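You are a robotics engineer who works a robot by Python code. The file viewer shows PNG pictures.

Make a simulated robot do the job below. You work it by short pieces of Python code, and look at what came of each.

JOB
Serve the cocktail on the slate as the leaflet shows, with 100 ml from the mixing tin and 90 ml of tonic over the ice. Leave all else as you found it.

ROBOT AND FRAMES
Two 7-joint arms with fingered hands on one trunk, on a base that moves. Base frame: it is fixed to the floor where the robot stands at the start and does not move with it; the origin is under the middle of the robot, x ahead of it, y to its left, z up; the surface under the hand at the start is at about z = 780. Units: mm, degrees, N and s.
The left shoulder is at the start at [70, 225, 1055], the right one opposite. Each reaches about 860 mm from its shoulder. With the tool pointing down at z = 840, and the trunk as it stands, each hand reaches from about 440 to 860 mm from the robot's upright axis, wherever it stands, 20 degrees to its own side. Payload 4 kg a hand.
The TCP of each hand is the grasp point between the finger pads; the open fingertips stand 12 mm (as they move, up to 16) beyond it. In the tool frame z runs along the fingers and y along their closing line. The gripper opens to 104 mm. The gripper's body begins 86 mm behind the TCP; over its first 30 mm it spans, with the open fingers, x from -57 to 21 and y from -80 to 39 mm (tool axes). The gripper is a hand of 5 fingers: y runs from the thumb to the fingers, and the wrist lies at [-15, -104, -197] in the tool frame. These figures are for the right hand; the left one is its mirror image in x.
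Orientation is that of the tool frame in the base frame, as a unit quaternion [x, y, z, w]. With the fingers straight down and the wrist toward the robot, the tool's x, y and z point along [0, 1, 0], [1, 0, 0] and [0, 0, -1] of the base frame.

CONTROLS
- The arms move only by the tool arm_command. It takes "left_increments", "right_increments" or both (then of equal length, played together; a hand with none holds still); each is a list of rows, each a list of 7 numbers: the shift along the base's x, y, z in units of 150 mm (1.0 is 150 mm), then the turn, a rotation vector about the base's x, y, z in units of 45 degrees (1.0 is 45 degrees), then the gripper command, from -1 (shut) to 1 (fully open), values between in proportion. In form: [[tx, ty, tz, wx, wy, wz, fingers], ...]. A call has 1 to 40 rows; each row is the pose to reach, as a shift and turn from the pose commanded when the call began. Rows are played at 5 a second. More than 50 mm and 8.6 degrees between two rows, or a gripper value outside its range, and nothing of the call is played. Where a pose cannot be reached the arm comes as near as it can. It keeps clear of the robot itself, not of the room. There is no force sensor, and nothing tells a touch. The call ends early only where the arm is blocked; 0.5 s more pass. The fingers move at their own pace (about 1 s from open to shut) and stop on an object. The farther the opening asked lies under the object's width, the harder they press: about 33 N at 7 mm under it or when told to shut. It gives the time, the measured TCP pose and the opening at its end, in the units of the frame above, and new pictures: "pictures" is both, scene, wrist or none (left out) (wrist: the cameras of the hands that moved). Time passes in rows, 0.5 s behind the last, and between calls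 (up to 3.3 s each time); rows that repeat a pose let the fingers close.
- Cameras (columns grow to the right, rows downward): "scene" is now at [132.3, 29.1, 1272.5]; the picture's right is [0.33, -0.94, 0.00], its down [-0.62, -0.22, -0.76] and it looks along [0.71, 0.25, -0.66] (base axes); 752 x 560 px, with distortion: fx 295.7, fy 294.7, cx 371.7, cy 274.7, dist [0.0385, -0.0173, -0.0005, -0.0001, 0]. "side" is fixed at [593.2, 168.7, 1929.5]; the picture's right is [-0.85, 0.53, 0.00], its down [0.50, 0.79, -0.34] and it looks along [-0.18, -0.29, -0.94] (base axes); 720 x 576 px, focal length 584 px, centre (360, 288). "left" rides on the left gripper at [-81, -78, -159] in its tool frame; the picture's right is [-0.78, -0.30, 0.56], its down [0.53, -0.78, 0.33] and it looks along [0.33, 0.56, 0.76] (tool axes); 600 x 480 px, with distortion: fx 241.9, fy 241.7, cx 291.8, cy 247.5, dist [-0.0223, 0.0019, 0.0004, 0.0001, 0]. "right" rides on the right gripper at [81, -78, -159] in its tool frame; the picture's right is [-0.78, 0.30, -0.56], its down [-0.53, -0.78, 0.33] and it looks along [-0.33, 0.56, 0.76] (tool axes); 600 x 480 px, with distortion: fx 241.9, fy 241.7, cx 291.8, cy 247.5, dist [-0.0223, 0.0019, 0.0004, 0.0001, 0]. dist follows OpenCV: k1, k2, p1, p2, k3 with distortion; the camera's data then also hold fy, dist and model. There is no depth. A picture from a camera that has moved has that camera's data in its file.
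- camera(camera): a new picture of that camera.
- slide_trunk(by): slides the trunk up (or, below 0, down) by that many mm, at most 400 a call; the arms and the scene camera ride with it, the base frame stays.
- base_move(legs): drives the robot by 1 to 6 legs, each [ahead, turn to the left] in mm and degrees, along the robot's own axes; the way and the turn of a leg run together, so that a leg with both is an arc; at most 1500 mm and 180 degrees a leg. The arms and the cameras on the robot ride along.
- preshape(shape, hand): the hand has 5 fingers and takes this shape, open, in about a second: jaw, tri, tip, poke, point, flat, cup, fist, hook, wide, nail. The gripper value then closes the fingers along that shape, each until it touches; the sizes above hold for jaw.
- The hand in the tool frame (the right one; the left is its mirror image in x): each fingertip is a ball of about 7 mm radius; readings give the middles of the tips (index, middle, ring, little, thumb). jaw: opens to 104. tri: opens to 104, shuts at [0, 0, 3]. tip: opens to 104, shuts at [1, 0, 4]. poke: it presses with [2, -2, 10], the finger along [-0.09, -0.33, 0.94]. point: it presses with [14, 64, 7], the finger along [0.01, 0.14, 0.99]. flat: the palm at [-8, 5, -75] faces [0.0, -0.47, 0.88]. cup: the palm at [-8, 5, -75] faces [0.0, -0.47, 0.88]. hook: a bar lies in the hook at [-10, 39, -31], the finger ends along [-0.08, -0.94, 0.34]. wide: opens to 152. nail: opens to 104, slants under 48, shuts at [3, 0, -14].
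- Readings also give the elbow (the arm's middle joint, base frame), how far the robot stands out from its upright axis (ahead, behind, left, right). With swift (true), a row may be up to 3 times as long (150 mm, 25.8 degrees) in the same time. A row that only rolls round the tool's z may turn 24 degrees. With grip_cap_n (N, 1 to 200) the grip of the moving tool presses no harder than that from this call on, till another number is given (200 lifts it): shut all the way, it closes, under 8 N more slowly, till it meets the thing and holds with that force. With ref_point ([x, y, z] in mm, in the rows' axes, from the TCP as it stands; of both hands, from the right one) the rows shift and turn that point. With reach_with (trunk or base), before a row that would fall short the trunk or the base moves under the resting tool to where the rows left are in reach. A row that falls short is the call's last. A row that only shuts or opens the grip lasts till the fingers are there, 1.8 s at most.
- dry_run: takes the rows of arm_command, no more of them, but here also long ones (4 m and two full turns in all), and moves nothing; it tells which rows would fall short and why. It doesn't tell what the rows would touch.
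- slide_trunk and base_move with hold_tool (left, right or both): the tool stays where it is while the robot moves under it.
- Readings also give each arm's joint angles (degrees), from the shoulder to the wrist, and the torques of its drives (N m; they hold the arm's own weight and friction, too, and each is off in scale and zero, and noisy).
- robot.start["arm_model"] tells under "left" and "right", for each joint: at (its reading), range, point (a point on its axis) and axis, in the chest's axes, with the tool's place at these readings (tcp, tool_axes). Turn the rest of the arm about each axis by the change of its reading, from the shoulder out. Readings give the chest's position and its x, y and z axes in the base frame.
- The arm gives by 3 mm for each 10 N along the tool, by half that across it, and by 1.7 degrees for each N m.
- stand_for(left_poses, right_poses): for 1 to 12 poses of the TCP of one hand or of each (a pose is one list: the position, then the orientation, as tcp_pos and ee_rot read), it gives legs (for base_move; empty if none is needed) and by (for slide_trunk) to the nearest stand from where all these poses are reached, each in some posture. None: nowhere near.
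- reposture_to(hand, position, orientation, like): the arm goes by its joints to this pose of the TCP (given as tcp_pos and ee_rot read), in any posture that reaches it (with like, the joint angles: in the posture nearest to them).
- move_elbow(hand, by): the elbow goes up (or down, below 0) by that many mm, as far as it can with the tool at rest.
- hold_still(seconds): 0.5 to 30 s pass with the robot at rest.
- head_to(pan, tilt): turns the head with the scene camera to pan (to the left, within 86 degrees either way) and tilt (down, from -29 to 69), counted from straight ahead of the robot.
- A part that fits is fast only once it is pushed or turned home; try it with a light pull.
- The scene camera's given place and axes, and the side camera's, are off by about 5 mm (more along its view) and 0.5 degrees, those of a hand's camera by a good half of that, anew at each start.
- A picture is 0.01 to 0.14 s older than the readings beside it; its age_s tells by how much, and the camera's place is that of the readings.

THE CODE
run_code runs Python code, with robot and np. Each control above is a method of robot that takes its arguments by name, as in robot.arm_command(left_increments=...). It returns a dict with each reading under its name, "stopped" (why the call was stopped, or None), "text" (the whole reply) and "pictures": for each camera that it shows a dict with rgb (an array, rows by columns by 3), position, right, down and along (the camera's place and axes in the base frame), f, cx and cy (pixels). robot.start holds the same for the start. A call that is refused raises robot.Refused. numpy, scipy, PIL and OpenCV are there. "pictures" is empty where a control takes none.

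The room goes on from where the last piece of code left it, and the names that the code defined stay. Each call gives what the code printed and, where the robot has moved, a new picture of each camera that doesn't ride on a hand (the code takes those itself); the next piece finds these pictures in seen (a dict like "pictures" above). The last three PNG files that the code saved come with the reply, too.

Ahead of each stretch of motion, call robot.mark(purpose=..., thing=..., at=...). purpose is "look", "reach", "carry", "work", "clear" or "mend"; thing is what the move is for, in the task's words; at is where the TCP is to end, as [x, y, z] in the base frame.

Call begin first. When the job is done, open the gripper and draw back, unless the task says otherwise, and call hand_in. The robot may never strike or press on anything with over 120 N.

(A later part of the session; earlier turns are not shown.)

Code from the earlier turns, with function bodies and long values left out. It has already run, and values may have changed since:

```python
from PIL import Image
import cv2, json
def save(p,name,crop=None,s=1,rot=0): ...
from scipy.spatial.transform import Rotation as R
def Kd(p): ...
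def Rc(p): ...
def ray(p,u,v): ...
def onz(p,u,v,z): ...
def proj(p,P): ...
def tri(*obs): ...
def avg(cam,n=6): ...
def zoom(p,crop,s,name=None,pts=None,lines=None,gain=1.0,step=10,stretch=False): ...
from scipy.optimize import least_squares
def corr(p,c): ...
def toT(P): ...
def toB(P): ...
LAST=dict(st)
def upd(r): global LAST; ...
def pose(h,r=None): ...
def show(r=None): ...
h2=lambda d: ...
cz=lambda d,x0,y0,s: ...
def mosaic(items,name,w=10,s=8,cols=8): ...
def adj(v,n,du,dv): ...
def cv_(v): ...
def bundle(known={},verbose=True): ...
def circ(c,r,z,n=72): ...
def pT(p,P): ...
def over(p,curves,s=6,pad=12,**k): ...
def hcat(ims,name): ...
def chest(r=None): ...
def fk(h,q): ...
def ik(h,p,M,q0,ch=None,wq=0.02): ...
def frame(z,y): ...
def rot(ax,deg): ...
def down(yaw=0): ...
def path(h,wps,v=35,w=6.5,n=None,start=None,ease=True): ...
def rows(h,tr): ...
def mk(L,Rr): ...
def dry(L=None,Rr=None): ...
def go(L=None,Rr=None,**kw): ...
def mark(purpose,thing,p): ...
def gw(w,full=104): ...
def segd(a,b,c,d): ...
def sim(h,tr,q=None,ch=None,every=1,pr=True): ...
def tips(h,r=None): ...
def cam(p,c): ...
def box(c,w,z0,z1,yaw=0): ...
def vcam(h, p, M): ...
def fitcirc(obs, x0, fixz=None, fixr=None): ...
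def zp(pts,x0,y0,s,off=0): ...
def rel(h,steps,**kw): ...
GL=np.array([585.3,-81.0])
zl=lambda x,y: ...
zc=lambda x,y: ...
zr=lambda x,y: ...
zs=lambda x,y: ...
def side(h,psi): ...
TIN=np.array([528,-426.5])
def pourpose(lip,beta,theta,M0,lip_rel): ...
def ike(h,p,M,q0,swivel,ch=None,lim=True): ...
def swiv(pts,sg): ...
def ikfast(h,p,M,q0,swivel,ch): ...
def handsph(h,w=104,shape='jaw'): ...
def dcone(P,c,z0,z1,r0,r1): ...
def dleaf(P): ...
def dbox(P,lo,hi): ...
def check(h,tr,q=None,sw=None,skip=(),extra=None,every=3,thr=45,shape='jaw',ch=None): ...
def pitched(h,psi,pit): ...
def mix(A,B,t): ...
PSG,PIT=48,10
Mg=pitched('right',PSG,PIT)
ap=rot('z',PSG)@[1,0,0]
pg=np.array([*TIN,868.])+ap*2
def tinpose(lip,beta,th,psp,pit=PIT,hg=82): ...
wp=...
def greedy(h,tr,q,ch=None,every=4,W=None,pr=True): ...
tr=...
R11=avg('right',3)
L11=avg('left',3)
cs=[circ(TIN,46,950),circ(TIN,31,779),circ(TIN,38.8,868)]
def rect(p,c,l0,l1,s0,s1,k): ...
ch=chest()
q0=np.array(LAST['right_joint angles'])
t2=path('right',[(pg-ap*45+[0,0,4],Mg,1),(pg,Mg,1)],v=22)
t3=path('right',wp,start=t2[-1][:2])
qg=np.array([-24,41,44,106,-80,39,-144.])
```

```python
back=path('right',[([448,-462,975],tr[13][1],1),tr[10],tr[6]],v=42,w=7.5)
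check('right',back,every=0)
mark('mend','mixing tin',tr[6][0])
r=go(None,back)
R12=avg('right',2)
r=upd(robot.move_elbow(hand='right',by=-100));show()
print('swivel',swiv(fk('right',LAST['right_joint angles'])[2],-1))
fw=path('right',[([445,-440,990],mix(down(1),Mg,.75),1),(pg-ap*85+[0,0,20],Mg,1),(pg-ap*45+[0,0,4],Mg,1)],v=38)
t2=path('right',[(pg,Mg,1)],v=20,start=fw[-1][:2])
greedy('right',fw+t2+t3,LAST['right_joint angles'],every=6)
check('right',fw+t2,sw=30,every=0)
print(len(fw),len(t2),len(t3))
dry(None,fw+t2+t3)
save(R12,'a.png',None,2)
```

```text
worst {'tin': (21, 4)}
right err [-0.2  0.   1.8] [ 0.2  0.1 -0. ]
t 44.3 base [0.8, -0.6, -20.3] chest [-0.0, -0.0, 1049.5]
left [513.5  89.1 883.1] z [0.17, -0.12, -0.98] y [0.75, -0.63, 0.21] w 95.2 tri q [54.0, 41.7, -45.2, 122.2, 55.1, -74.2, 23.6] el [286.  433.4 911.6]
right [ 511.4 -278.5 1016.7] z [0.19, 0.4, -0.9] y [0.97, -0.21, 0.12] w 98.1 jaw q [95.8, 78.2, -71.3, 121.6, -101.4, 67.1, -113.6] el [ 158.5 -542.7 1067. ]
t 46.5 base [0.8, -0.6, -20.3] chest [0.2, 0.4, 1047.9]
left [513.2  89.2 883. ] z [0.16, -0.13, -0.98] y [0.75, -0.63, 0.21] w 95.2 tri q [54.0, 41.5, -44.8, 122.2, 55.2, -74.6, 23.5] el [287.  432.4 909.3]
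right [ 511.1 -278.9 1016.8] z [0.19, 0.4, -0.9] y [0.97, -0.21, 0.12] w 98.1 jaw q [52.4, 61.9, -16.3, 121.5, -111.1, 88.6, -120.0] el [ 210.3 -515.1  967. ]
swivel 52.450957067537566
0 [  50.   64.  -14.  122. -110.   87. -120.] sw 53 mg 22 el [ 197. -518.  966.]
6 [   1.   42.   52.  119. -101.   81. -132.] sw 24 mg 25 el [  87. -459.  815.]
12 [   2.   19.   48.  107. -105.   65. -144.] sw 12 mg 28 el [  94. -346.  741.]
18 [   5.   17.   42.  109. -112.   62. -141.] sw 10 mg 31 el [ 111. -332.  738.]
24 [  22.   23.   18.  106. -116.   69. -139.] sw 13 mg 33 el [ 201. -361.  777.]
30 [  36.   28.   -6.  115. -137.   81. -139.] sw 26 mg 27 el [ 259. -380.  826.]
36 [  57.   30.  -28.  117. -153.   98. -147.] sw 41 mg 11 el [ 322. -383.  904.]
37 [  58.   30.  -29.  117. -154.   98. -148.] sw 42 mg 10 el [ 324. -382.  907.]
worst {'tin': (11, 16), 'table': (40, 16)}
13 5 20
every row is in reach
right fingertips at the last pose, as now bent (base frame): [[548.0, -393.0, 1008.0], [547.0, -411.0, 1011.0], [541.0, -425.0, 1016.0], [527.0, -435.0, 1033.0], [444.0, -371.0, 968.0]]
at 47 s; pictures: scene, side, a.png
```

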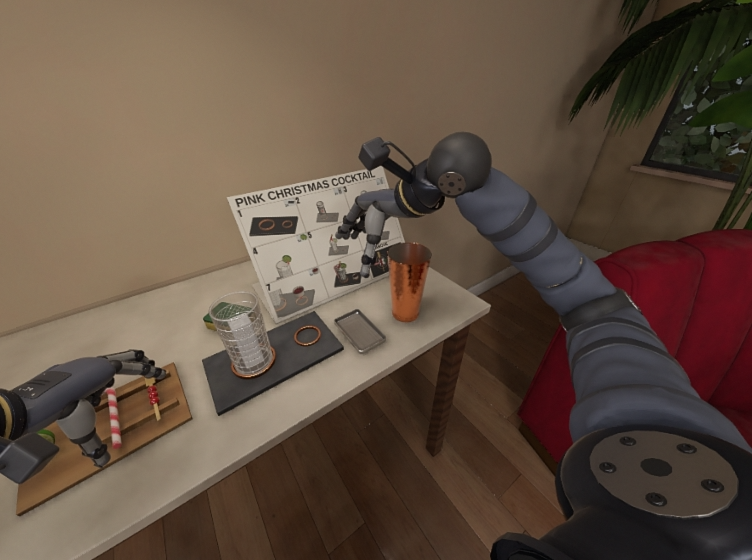

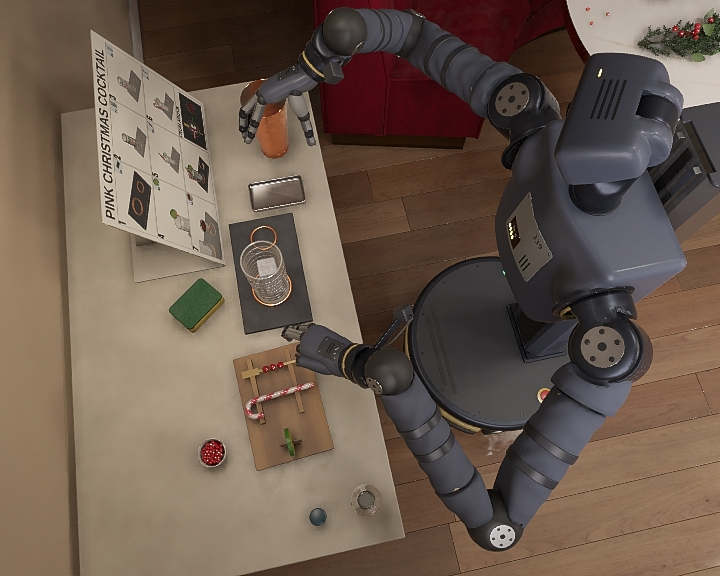

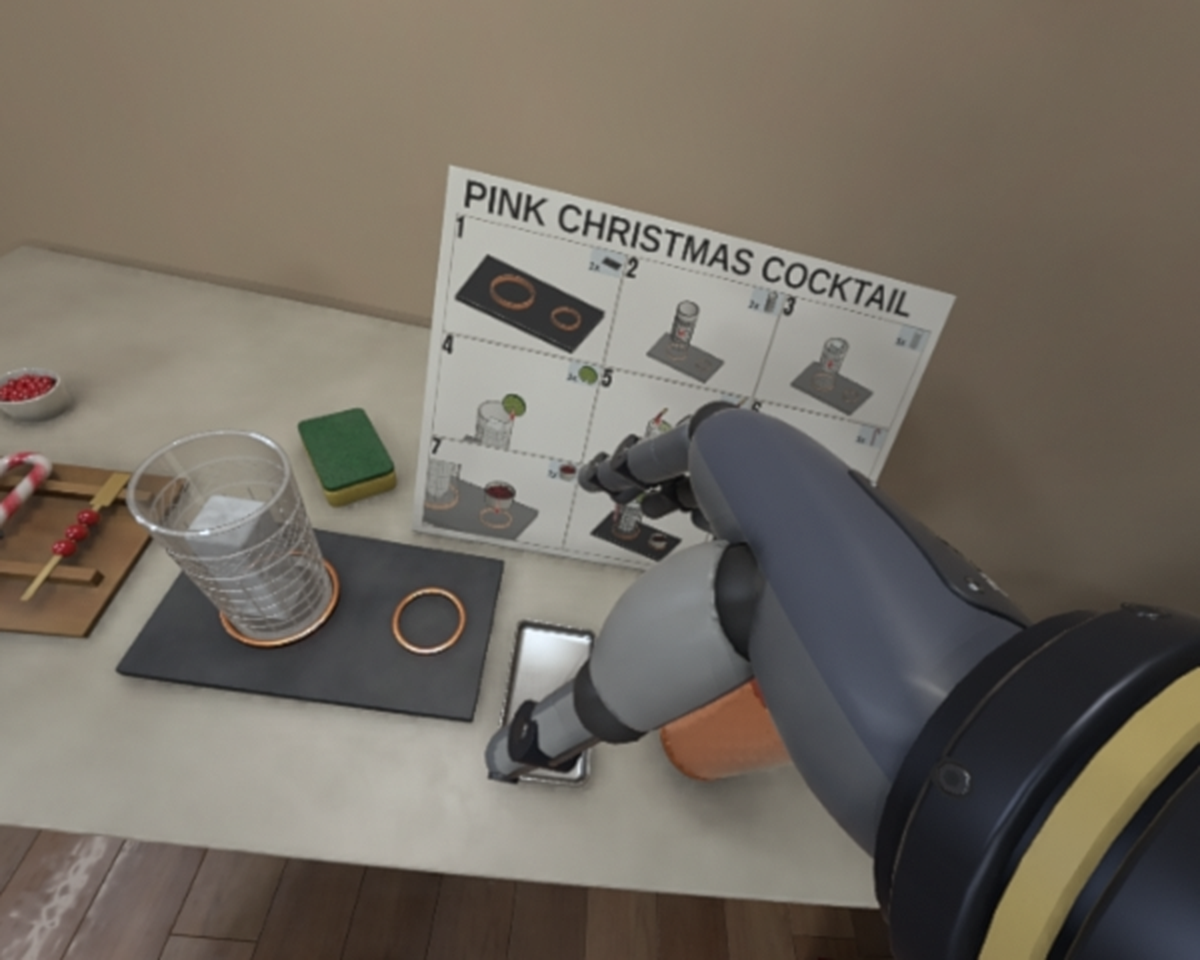

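```python
mark('reach','mixing tin',pg)
tr=path('right',[([445,-440,990],mix(down(1),Mg,.75),1),(pg-ap*85+[0,0,20],Mg,1),(pg-ap*45+[0,0,4],Mg,1),(pg,Mg,1)],v=34)
check('right',tr,sw=25,every=0)
r=go(None,tr)
print('swivel',swiv(fk('right',LAST['right_joint angles'])[2],-1),r['right_fingertips'],r['right_joint torques'])
R13=avg('right',3);C13=avg('scene',3);S13=avg('side',2)
cs=[circ(TIN,46,950),circ(TIN,31,779),circ(TIN,38.8,868)]
zoom(R13,(80,100,420,420),3,'a.png',lines=[pT(cam(R13,'right'),c) for c in cs],pts=pT(cam(R13,'right'),tips('right')),step=50)
hcat([zoom(C13,(375,230,475,335),7,lines=[pT(cam(C13,'scene'),c) for c in cs],pts=pT(cam(C13,'scene'),tips('right'))),zoom(S13,(225,60,335,170),7,lines=[pT(cam(S13,'side'),c) for c in cs],pts=pT(cam(S13,'side'),tips('right')))],'b.png')
```

```text
worst {'tin': (11, 13), 'table': (40, 13)}
right err [ 0.8  0.5 -1. ] [-0.2  0.3 -0.1]
t 50.3 base [0.8, -0.6, -20.3] chest [-1.1, 0.2, 1048.9]
left [513.4  89.2 883. ] z [0.16, -0.13, -0.98] y [0.75, -0.63, 0.21] w 95.2 tri q [53.9, 41.5, -44.8, 122.2, 55.1, -74.5, 23.5] el [285.4 434.9 910.9]
right [ 530.1 -424.5  867. ] z [0.66, 0.73, -0.18] y [0.74, -0.67, -0.0] w 98.1 jaw q [4.4, 16.1, 42.2, 108.8, -112.0, 61.9, -142.1] el [ 109.6 -329.   737.8]
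swivel 9.585664698312627 [[5.7, 53.6, 3.4], [-11.0, 58.9, 5.1], [-27.0, 58.8, -0.2], [-42.2, 54.8, -18.2], [0.3, -58.6, 1.7]] [8.77, 7.11, 1.52, 7.66, 0.69, -0.95, -0.21]
at 51 s; pictures: scene, side, a.png, b.png
```

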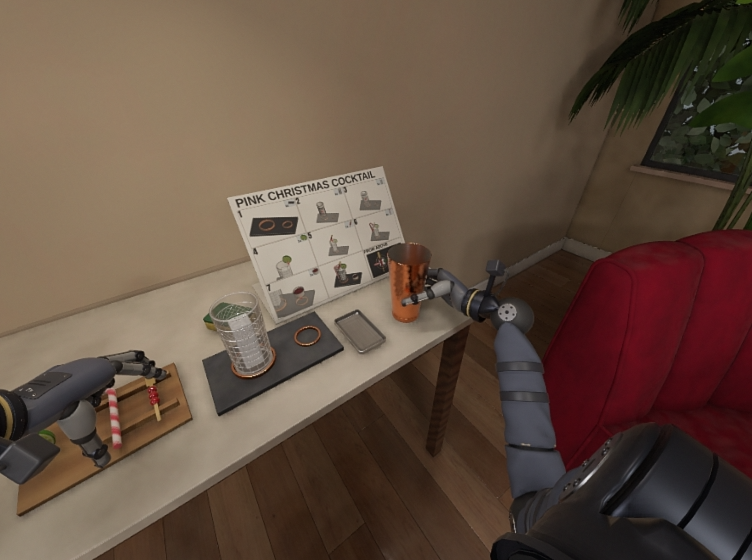

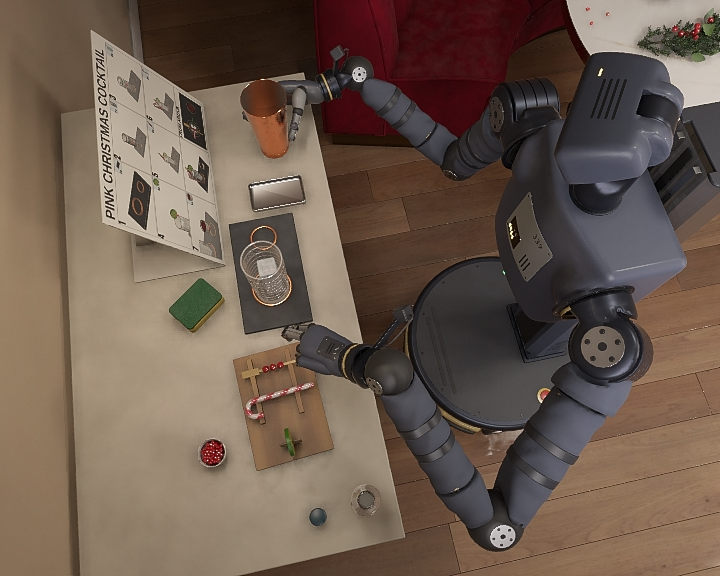

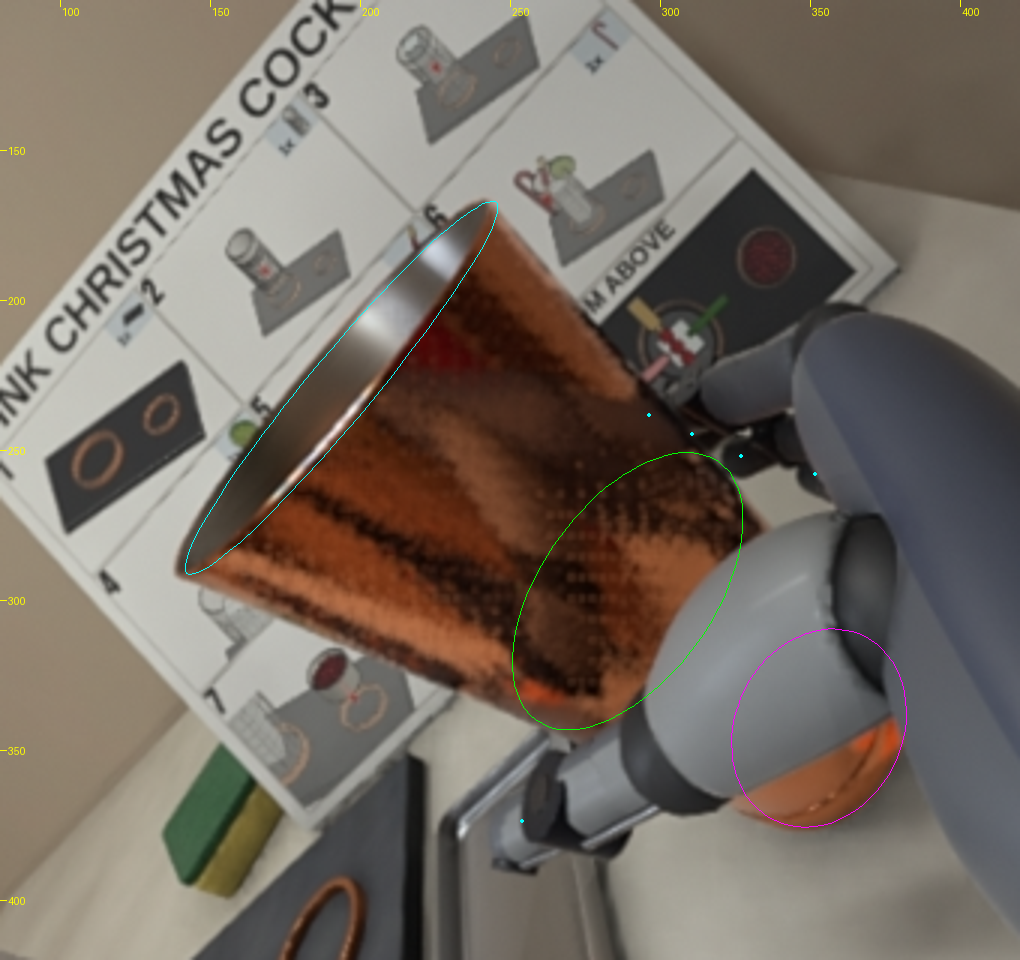

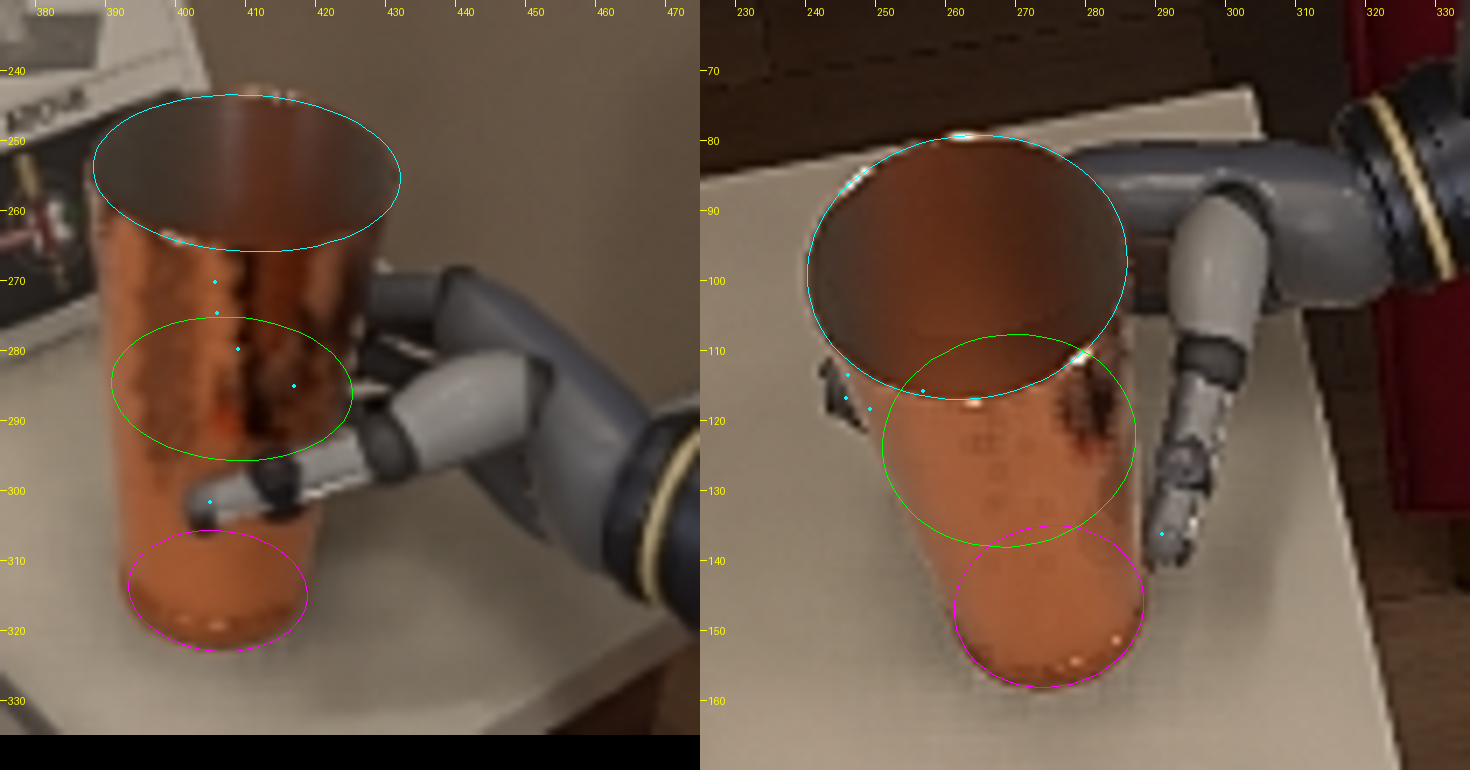

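```python
pT0,MT0=pose('right')
mark('carry','mixing tin',[600,-215,940])
r=rel('right',[(0,0,0,gw(84)),(0,0,0,gw(60)),(0,0,0,gw(60)),(0,0,3,gw(60)),(0,1,11,gw(60)),(0,3,22,gw(60))],grip_cap_n=35)
print(r['right_fingertips'],r['right_joint torques'])
R14=avg('right',3);C14=avg('scene',3);S14=avg('side',2)
def tin_curves(p,M,base,A):
    out=[]
    for z,rr in((171,46.5),(0,32),(88,39.5)):
        c=circ([0,0],rr,z)@A.T+base;out.append(c@M.T+p)
    return out
tb=MT0.T@(np.array([*TIN,779])-pT0);tA=MT0.T
cs=tin_curves(*pose('right'),tb,tA)
zoom(R14,(80,100,420,420),3,'a.png',lines=[pT(cam(R14,'right'),c) for c in cs],pts=pT(cam(R14,'right'),tips('right')),step=50)
hcat([zoom(C14,(375,220,475,335),7,lines=[pT(cam(C14,'scene'),c) for c in cs],pts=pT(cam(C14,'scene'),tips('right'))),zoom(S14,(225,55,335,170),7,lines=[pT(cam(S14,'side'),c) for c in cs],pts=pT(cam(S14,'side'),tips('right')))],'b.png')
```

```text
t 53.6 base [0.8, -0.6, -20.3] chest [0.3, -1.0, 1050.0]
left [513.7  88.8 882.9] z [0.16, -0.13, -0.98] y [0.75, -0.63, 0.21] w 95.2 tri q [53.8, 41.5, -44.8, 122.2, 55.1, -74.4, 23.4] el [283.9 434.8 910.9]
right [ 529.5 -423.3  889.2] z [0.66, 0.73, -0.18] y [0.74, -0.67, -0.0] w 68.6 jaw q [5.8, 17.2, 42.4, 111.1, -113.9, 63.9, -138.1] el [ 112.2 -334.9  741.5]
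[[5.1, 47.4, 5.0], [-11.1, 46.3, 3.8], [-27.8, 46.7, 0.6], [-41.9, 43.7, -12.9], [-0.9, -38.0, 2.9]] [11.28, 8.88, 1.23, 8.57, 1.35, -1.46, -0.07]
at 54 s; pictures: scene, side, a.png, b.png
```

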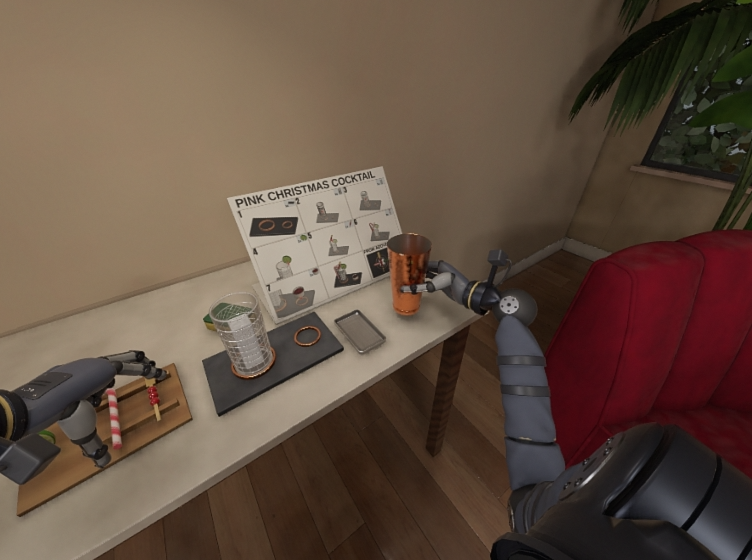

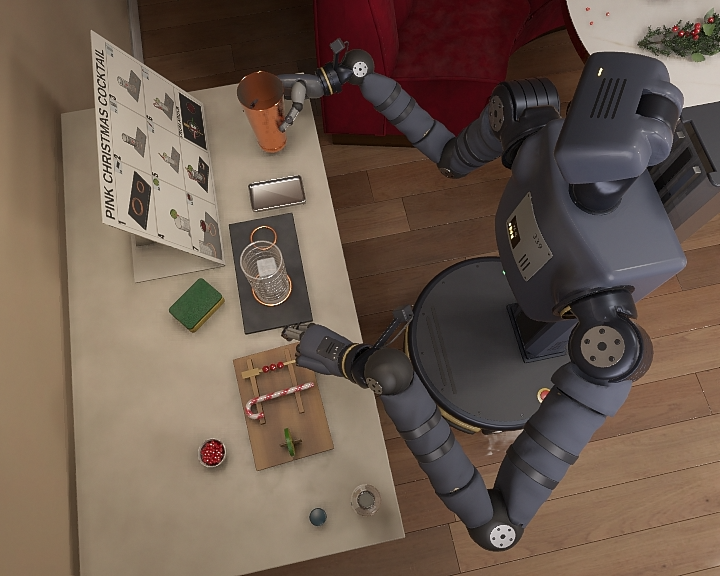

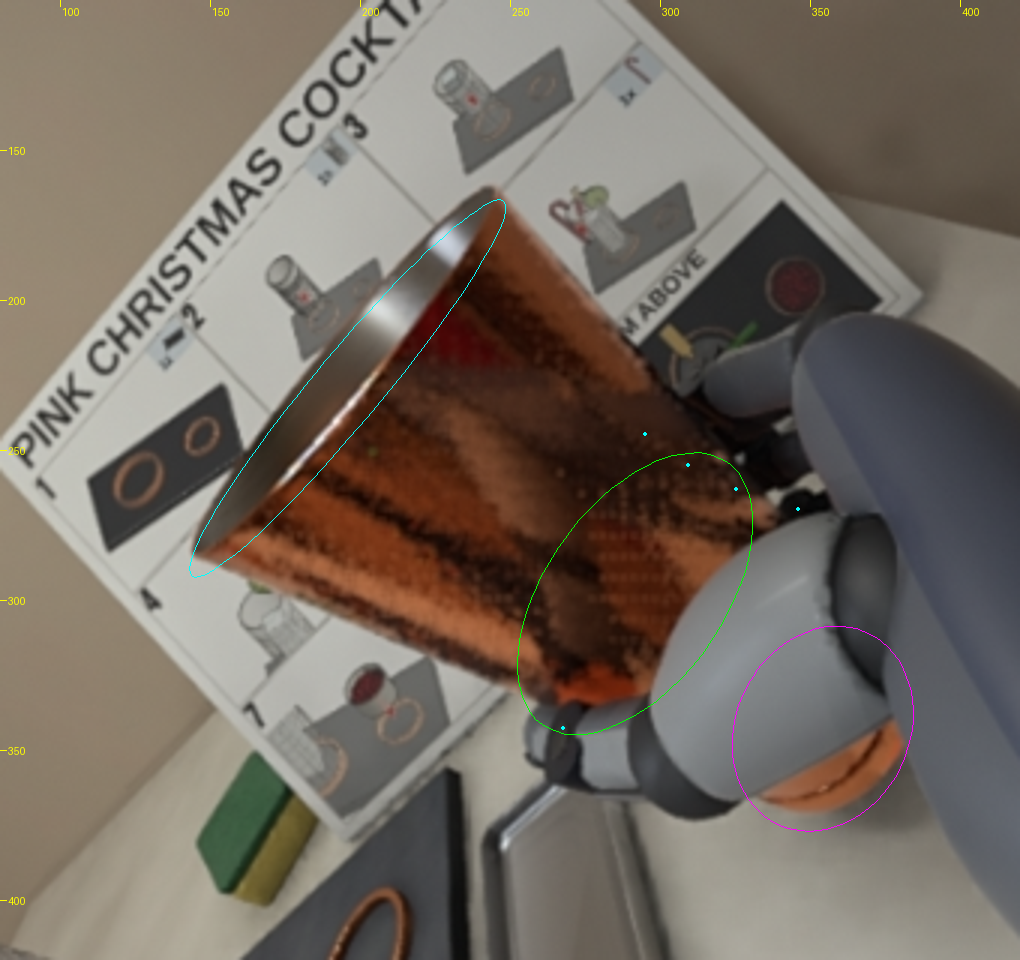

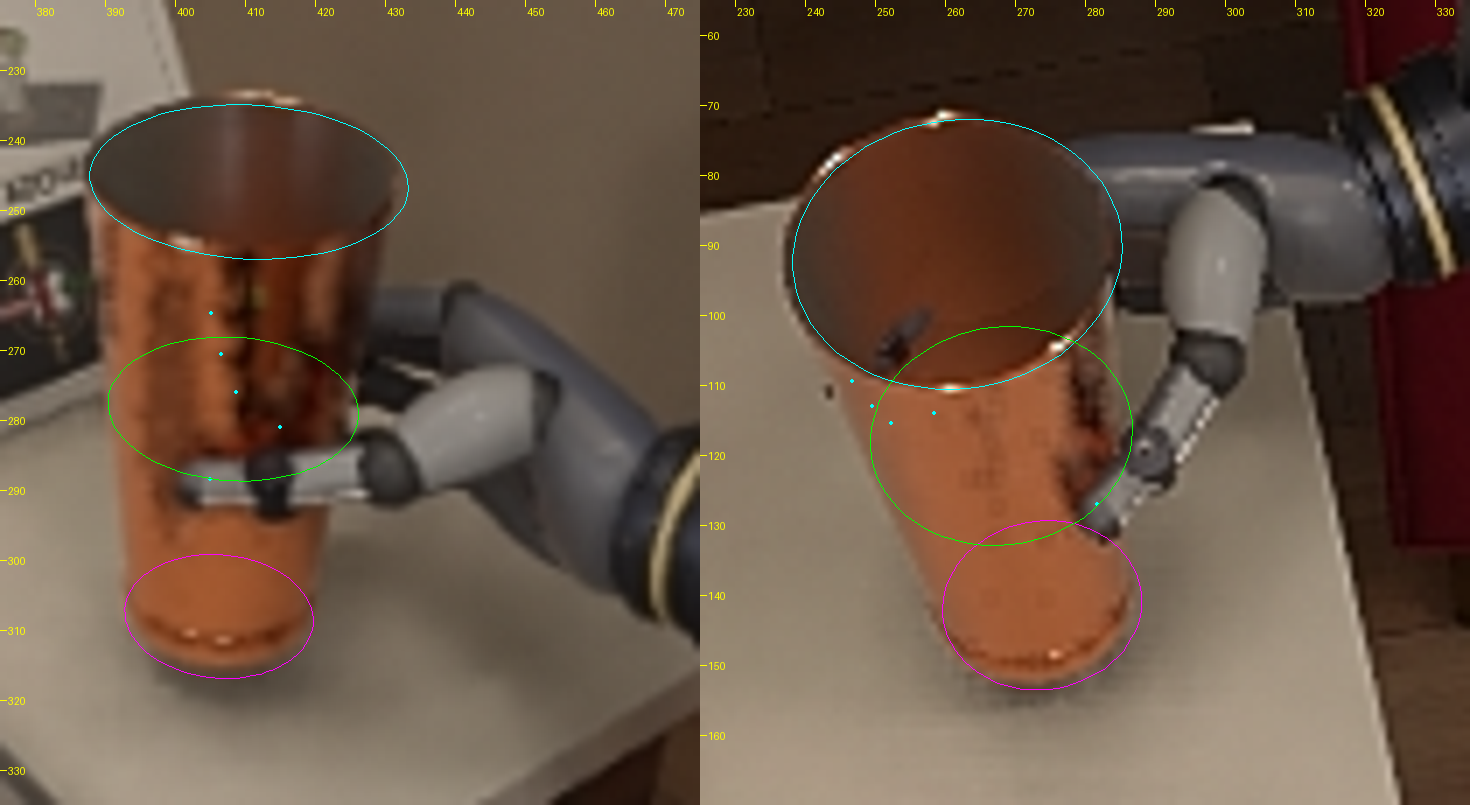

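```python
def capacity(prof,theta,n=400,head=0):
    """prof: [(z,r)] inner profile; the volume (ml) kept at tilt theta with the level at the lip"""
    z=np.linspace(prof[0][0],prof[-1][0],n);r_=np.interp(z,*zip(*prof));H,Rl=prof[-1];t=np.radians(theta)
    x=Rl-((H-z)*np.cos(t)+head)/np.sin(t)   # liquid where x_local > x
    u=np.clip(x/r_,-1,1);A=r_**2*(np.arccos(u)-u*np.sqrt(1-u*u));return np.trapezoid(A,z)/1000
TINP=[(2,31),(171,45.7)]
print([(t,round(capacity(TINP,t))) for t in range(40,88,3)])
def curve_dist(uv,C):
    a=C[:-1];b=C[1:];d=b-a;t=np.clip(((uv[:,None]-a)*d).sum(2)/np.maximum((d*d).sum(1),1e-9),0,1)
    return np.linalg.norm(uv[:,None]-(a+t[...,None]*d),axis=2).min(1)
def fit_rev(obs,p,M,base,A,H,Rt,Rb,free=()):
    """obs: (cam,kind,pts), kind: top, bot, sil. Fits base (tool frame) and tilt"""
    def model(x):
        A2=R.from_rotvec(np.radians(A@np.r_[x[3:5],0])).as_matrix()@A;mid=base+A@[0,0,H/2]+x[:3]
        return mid-A2@[0,0,H/2+x[7]/2],A2,Rt+x[5],Rb+x[6],H+x[7]
    def f(x):
        b,A2,rt,rb,h=model(x);res=[]
        for c,kind,pts in obs:
            pts=np.array(pts,float);T_=pT(c,(circ([0,0],rt,h,180)@A2.T+b)@M.T+p);B_=pT(c,(circ([0,0],rb,0,180)@A2.T+b)@M.T+p)
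            if kind=='sil':
                hull=cv2.convexHull(np.vstack([T_,B_]).astype(np.float32),returnPoints=False).ravel();C=np.vstack([T_,B_])[hull];C=np.vstack([C,C[:1]])
            else: C=T_ if kind=='top' else B_
            res.append(curve_dist(pts,C))
        return np.r_[np.concatenate(res),x[5:8]*np.array([.3,.3,.3]),x[:5]*0.01]
    s=least_squares(f,np.zeros(8)+0.01,diff_step=None,x_scale=1.0);print('rms',np.sqrt(np.mean(s.fun**2)).round(2),s.x.round(2));return model(s.x)
cR,cC,cS=cam(R14,'right'),cam(C14,'scene'),cam(S14,'side')
obs=[(cR,'top',zp([(492,186),(192,554),(330,425),(300,362),(420,315),(400,262),(250,505)],80,100,3)),
     (cR,'sil',zp([(570,268),(630,335),(300,600),(450,663),(820,812),(880,785)],80,100,3)),
     (cC,'top',zp([(86,178),(402,180),(245,93),(245,248)],375,220,7)),(cC,'sil',zp([(100,320),(122,570),(380,290),(322,560),(225,666)],375,220,7)),
     (cS,'top',zp([(785,255),(1112,245),(950,114),(950,388)],225,55,7,700)),(cS,'sil',zp([(860,440),(925,600),(1030,681),(1128,560)],225,55,7,700))]
p,M=pose('right')
tb2,tA2,rt,rb,hh=fit_rev(obs,p,M,tb,tA,171,46.5,32)
print(tb,tb2,rt,rb,hh,'axis',M@tA2[:,2]*100)
cs=tin_curves(p,M,tb2,tA2)
hcat([over(cR,cs,3),over(cC,cs,6),over(cS,cs,6)],'a.png')
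```

```text
[(40, 564), (43, 542), (46, 518), (49, 492), (52, 463), (55, 431), (58, 396), (61, 356), (64, 310), (67, 258), (70, 202), (73, 149), (76, 99), (79, 55), (82, 20), (85, 0)]
rms 0.64 [ 1.7  3.9 -0.1 -0.7 -0.2 -0.4  0.   2.7]
[-87.1  -0.1  12.9] [-86.8   4.7  12.5] 46.107853579640604 32.019996879411245 173.6896880385559 axis [ -0.3   1.1 100. ]
at 54 s; pictures: a.png
```

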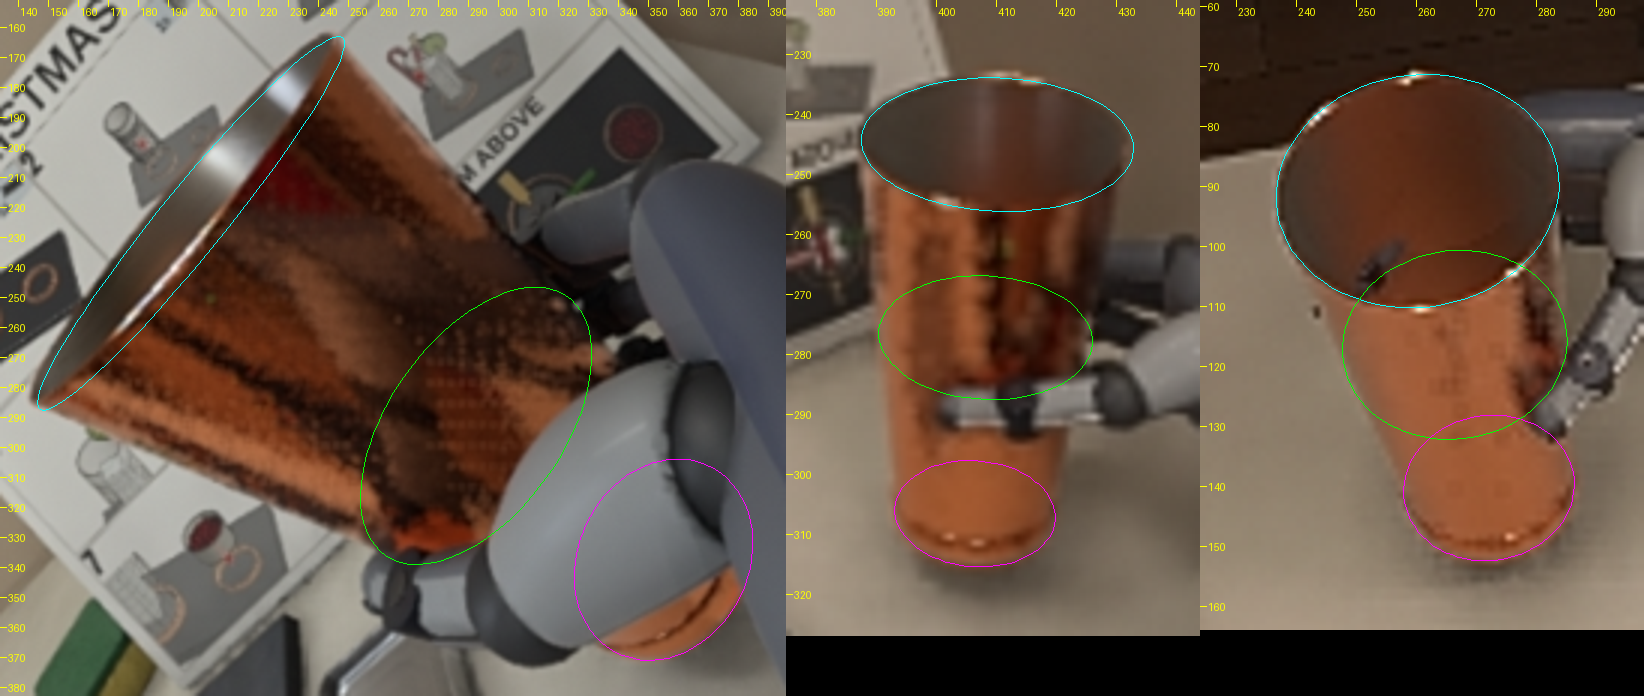

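```python
class Vessel:
    def __init__(s,h,base,A,H,Rt,Mg,psg):
        s.h=h;s.base=base;s.A=A;s.H=H;s.Rt=Rt;s.psg=psg
        ax=Mg@A[:,2];v=np.cross(ax,[0,0,1]);s.Mup=R.from_rotvec(v).as_matrix()@Mg
    def at(s,lip,beta,th,psp):
        d=rot('z',beta)@[1,0,0];M0=rot('z',psp-s.psg)@s.Mup
        return pourpose(lip,beta,th,M0,M0@(s.base+s.A@[0,0,s.H])+d*s.Rt)
    def stand(s,c,psi):
        M0=rot('z',psi-s.psg)@s.Mup;return np.array(c)-M0@s.base,M0
    def state(s,pm=None):
        p,M=pm or pose(s.h);ax=M@s.A[:,2];top=p+M@(s.base+s.A@[0,0,s.H]);dn=np.array([0,0,-1.])+ax*ax[2];dn/=np.linalg.norm(dn)
        return np.degrees(np.arccos(ax[2])),np.degrees(np.arctan2(ax[1],ax[0])),top+dn*s.Rt
    def pts(s,Rb):
        P=np.vstack([circ([0,0],Rb+(s.Rt-Rb)*t,s.H*t,36) for t in np.linspace(0,1,30)])@s.A.T+s.base;return P,np.zeros(len(P))
VT=Vessel('right',tb2,tA2,173.5,46,Mg,PSG)
BETA,PSP=97,75;d=rot('z',BETA)@[1,0,0]
def tin_at(th,z,rr=18): return VT.at(np.r_[GL-d[:2]*rr,z],BETA,th,PSP)
wp=[(*VT.at([555,-290,1000],BETA,3,58),None),(*tin_at(18,995,85),None),(*tin_at(34,980,35),None),(*tin_at(45,970,20),None)]
t3=path('right',wp,v=24,w=4.5)
check('right',t3,sw=30,skip=('tin',),extra=VT.pts(32),every=3)
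t4=path('right',[(*tin_at(58,960),None),(*tin_at(70,956),None),(*tin_at(84,954),None)],start=t3[-1][:2],v=24,w=4.5)
check('right',t4,q=greedy('right',t3,LAST['right_joint angles'],pr=False)[0],sw=40,skip=('tin',),extra=VT.pts(32),every=3)
dry(None,t3+t4)
```

```text
0 [ 531. -419.  891.] q [   5.   18.   41.  111. -113.   62. -137.] mg 33 e 0 el [ 112. -343.  743.] {'table': 22}
3 [ 549. -365.  910.] q [   6.   23.   31.  113. -113.   59. -132.] mg 31 e 0 el [ 117. -366.  754.] {'table': 41, 'tray': 30}
6 [ 575. -300.  920.] q [  11.   29.   18.  112. -114.   58. -130.] mg 32 e 0 el [ 144. -392.  774.] {'tray': 37}
9 [ 600. -241.  925.] q [  22.   34.    4.  108. -114.   59. -132.] mg 36 e 0 el [ 190. -412.  804.] {'slate': 33}
12 [ 599. -207.  930.] q [  28.   33.   -2.  112. -124.   66. -131.] mg 32 e 0 el [ 217. -405.  813.] {'glass': 32, 'slate': 39}
15 [ 597. -192.  937.] q [  33.   31.   -7.  115. -134.   75. -133.] mg 29 e 0 el [ 242. -396.  824.] {'glass': 12}
17 [ 596. -191.  939.] q [  35.   31.   -8.  116. -136.   77. -134.] mg 28 e 0 el [ 249. -394.  828.] {'glass': 10}
worst {'glass': (10, 16), 'table': (22, 0), 'slate': (32, 8), 'tray': (30, 3)}
0 [ 596. -191.  940.] q [  35.   27.   -5.  116. -139.   81. -137.] mg 25 e 0 el [ 255. -373.  818.] {'glass': 9}
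3 [ 597. -194.  950.] q [  40.   29.  -12.  117. -144.   86. -139.] mg 20 e 0 el [ 273. -384.  842.] {'glass': 7}
6 [ 597. -193.  968.] q [  48.   30.  -20.  118. -149.   92. -143.] mg 15 e 0 el [ 298. -386.  871.] {'glass': 9}
9 [ 596. -189.  986.] q [  55.   30.  -27.  118. -155.   98. -147.] mg 9 e 0 el [ 319. -381.  897.] {'glass': 12}
10 [ 596. -188.  987.] q [  55.   29.  -27.  118. -155.   99. -148.] mg 9 e 0 el [ 321. -379.  898.] {'glass': 12}
worst {'glass': (7, 3), 'slate': (58, 0)}
every row is in reach
right fingertips at the last pose, as now bent (base frame): [[538.0, -392.0, 1000.0], [532.0, -406.0, 1001.0], [526.0, -421.0, 1006.0], [515.0, -433.0, 1018.0], [460.0, -375.0, 970.0]]
at 54 s; pictures: scene, side
```

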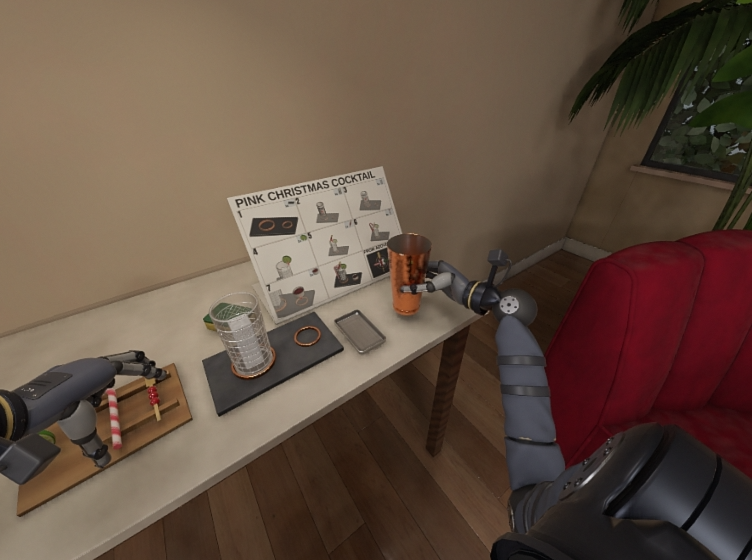

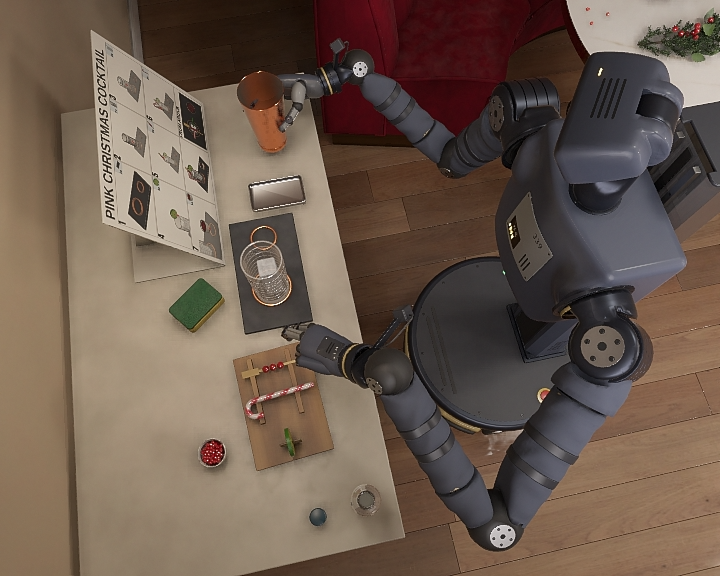

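```python
BETA,PSP=100,84;d=rot('z',BETA)@[1,0,0]
wp=[(*VT.at([555,-290,1000],BETA,3,60),None),(*tin_at(18,995,85),None),(*tin_at(34,982,35),None),(*tin_at(45,972,20),None)]
t3=path('right',wp,v=24,w=4.5)
q=greedy('right',t3,LAST['right_joint angles'],every=6)[0]
check('right',t3,sw=25,skip=('tin',),extra=VT.pts(32),every=0)
t4=path('right',[(*tin_at(58,961),None),(*tin_at(70,956),None),(*tin_at(84,954),None)],start=t3[-1][:2],v=24,w=4.5)
greedy('right',t4,q)
txt=robot.dry_run(**mk(None,t3+t4))['text'];print(txt)
if 'every row' in txt:
    mark('carry','mixing tin',t3[-1][0])
    r=go(None,t3);print(VT.state())
    R15=avg('right',3);C15=avg('scene',3);S15=avg('side',3);L15=avg('left',3)
    cs=tin_curves(*pose('right'),tb2,tA2)
    hcat([zoom(S15,(215,180,320,320),7,lines=[pT(cam(S15,'side'),c) for c in cs[:1]]),zoom(L15,(250,0,420,220),4.4,lines=[pT(cam(L15,'left'),c) for c in cs[:1]])],'a.png')
    hcat([zoom(R15,(60,130,380,420),3,lines=[pT(cam(R15,'right'),c) for c in cs],step=50),zoom(C15,(200,240,340,390),5.5,lines=[pT(cam(C15,'scene'),c) for c in cs])],'b.png')
```

```text
0 [   6.   17.   42.  111. -114.   64. -138.] sw 9 mg 33 el [ 118. -336.  742.]
6 [  17.   20.   25.  109. -114.   70. -138.] sw 10 mg 34 el [ 177. -348.  762.]
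12 [  32.   24.    7.  101. -116.   77. -146.] sw 17 mg 26 el [ 247. -364.  807.]
18 [  39.   28.   -6.  108. -129.   83. -143.] sw 25 mg 29 el [ 272. -377.  836.]
worst {'glass': (11, 18), 'leaf': (54, 11), 'table': (22, 0), 'slate': (32, 9), 'tray': (30, 3)}
0 [  40.   28.   -6.  109. -130.   84. -143.] sw 25 mg 29 el [ 273. -378.  837.]
4 [  47.   30.  -15.  111. -137.   90. -146.] sw 32 mg 25 el [ 296. -387.  869.]
8 [  58.   30.  -26.  112. -146.   98. -150.] sw 39 mg 17 el [ 325. -384.  910.]
10 [  60.   30.  -29.  112. -147.  100. -151.] sw 41 mg 15 el [ 331. -382.  918.]
every row is in reach
right fingertips at the last pose, as now bent (base frame): [[545.0, -390.0, 995.0], [540.0, -405.0, 997.0], [535.0, -420.0, 1002.0], [527.0, -433.0, 1014.0], [463.0, -378.0, 974.0]]
right err [0.  0.  0.8] [ 0.1 -0.3  0.1]
t 57.9 base [0.8, -0.6, -20.3] chest [0.3, -0.8, 1049.6]
left [513.7  89.  882.9] z [0.16, -0.13, -0.98] y [0.75, -0.63, 0.21] w 95.2 tri q [53.9, 41.5, -44.8, 122.2, 55.1, -74.5, 23.5] el [284.8 433.4 906.6]
right [ 601.8 -190.5  942.1] z [0.17, 0.59, -0.79] y [0.98, -0.03, 0.19] w 64.9 jaw q [39.5, 27.8, -5.5, 108.5, -128.8, 83.3, -143.4] el [ 269.1 -374.1  836.8]
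(np.float64(44.90798576526008), np.float64(100.41231765706034), array([ 588.1, -100.8,  972.9]))
at 58 s; pictures: scene, side, a.png, b.png
```

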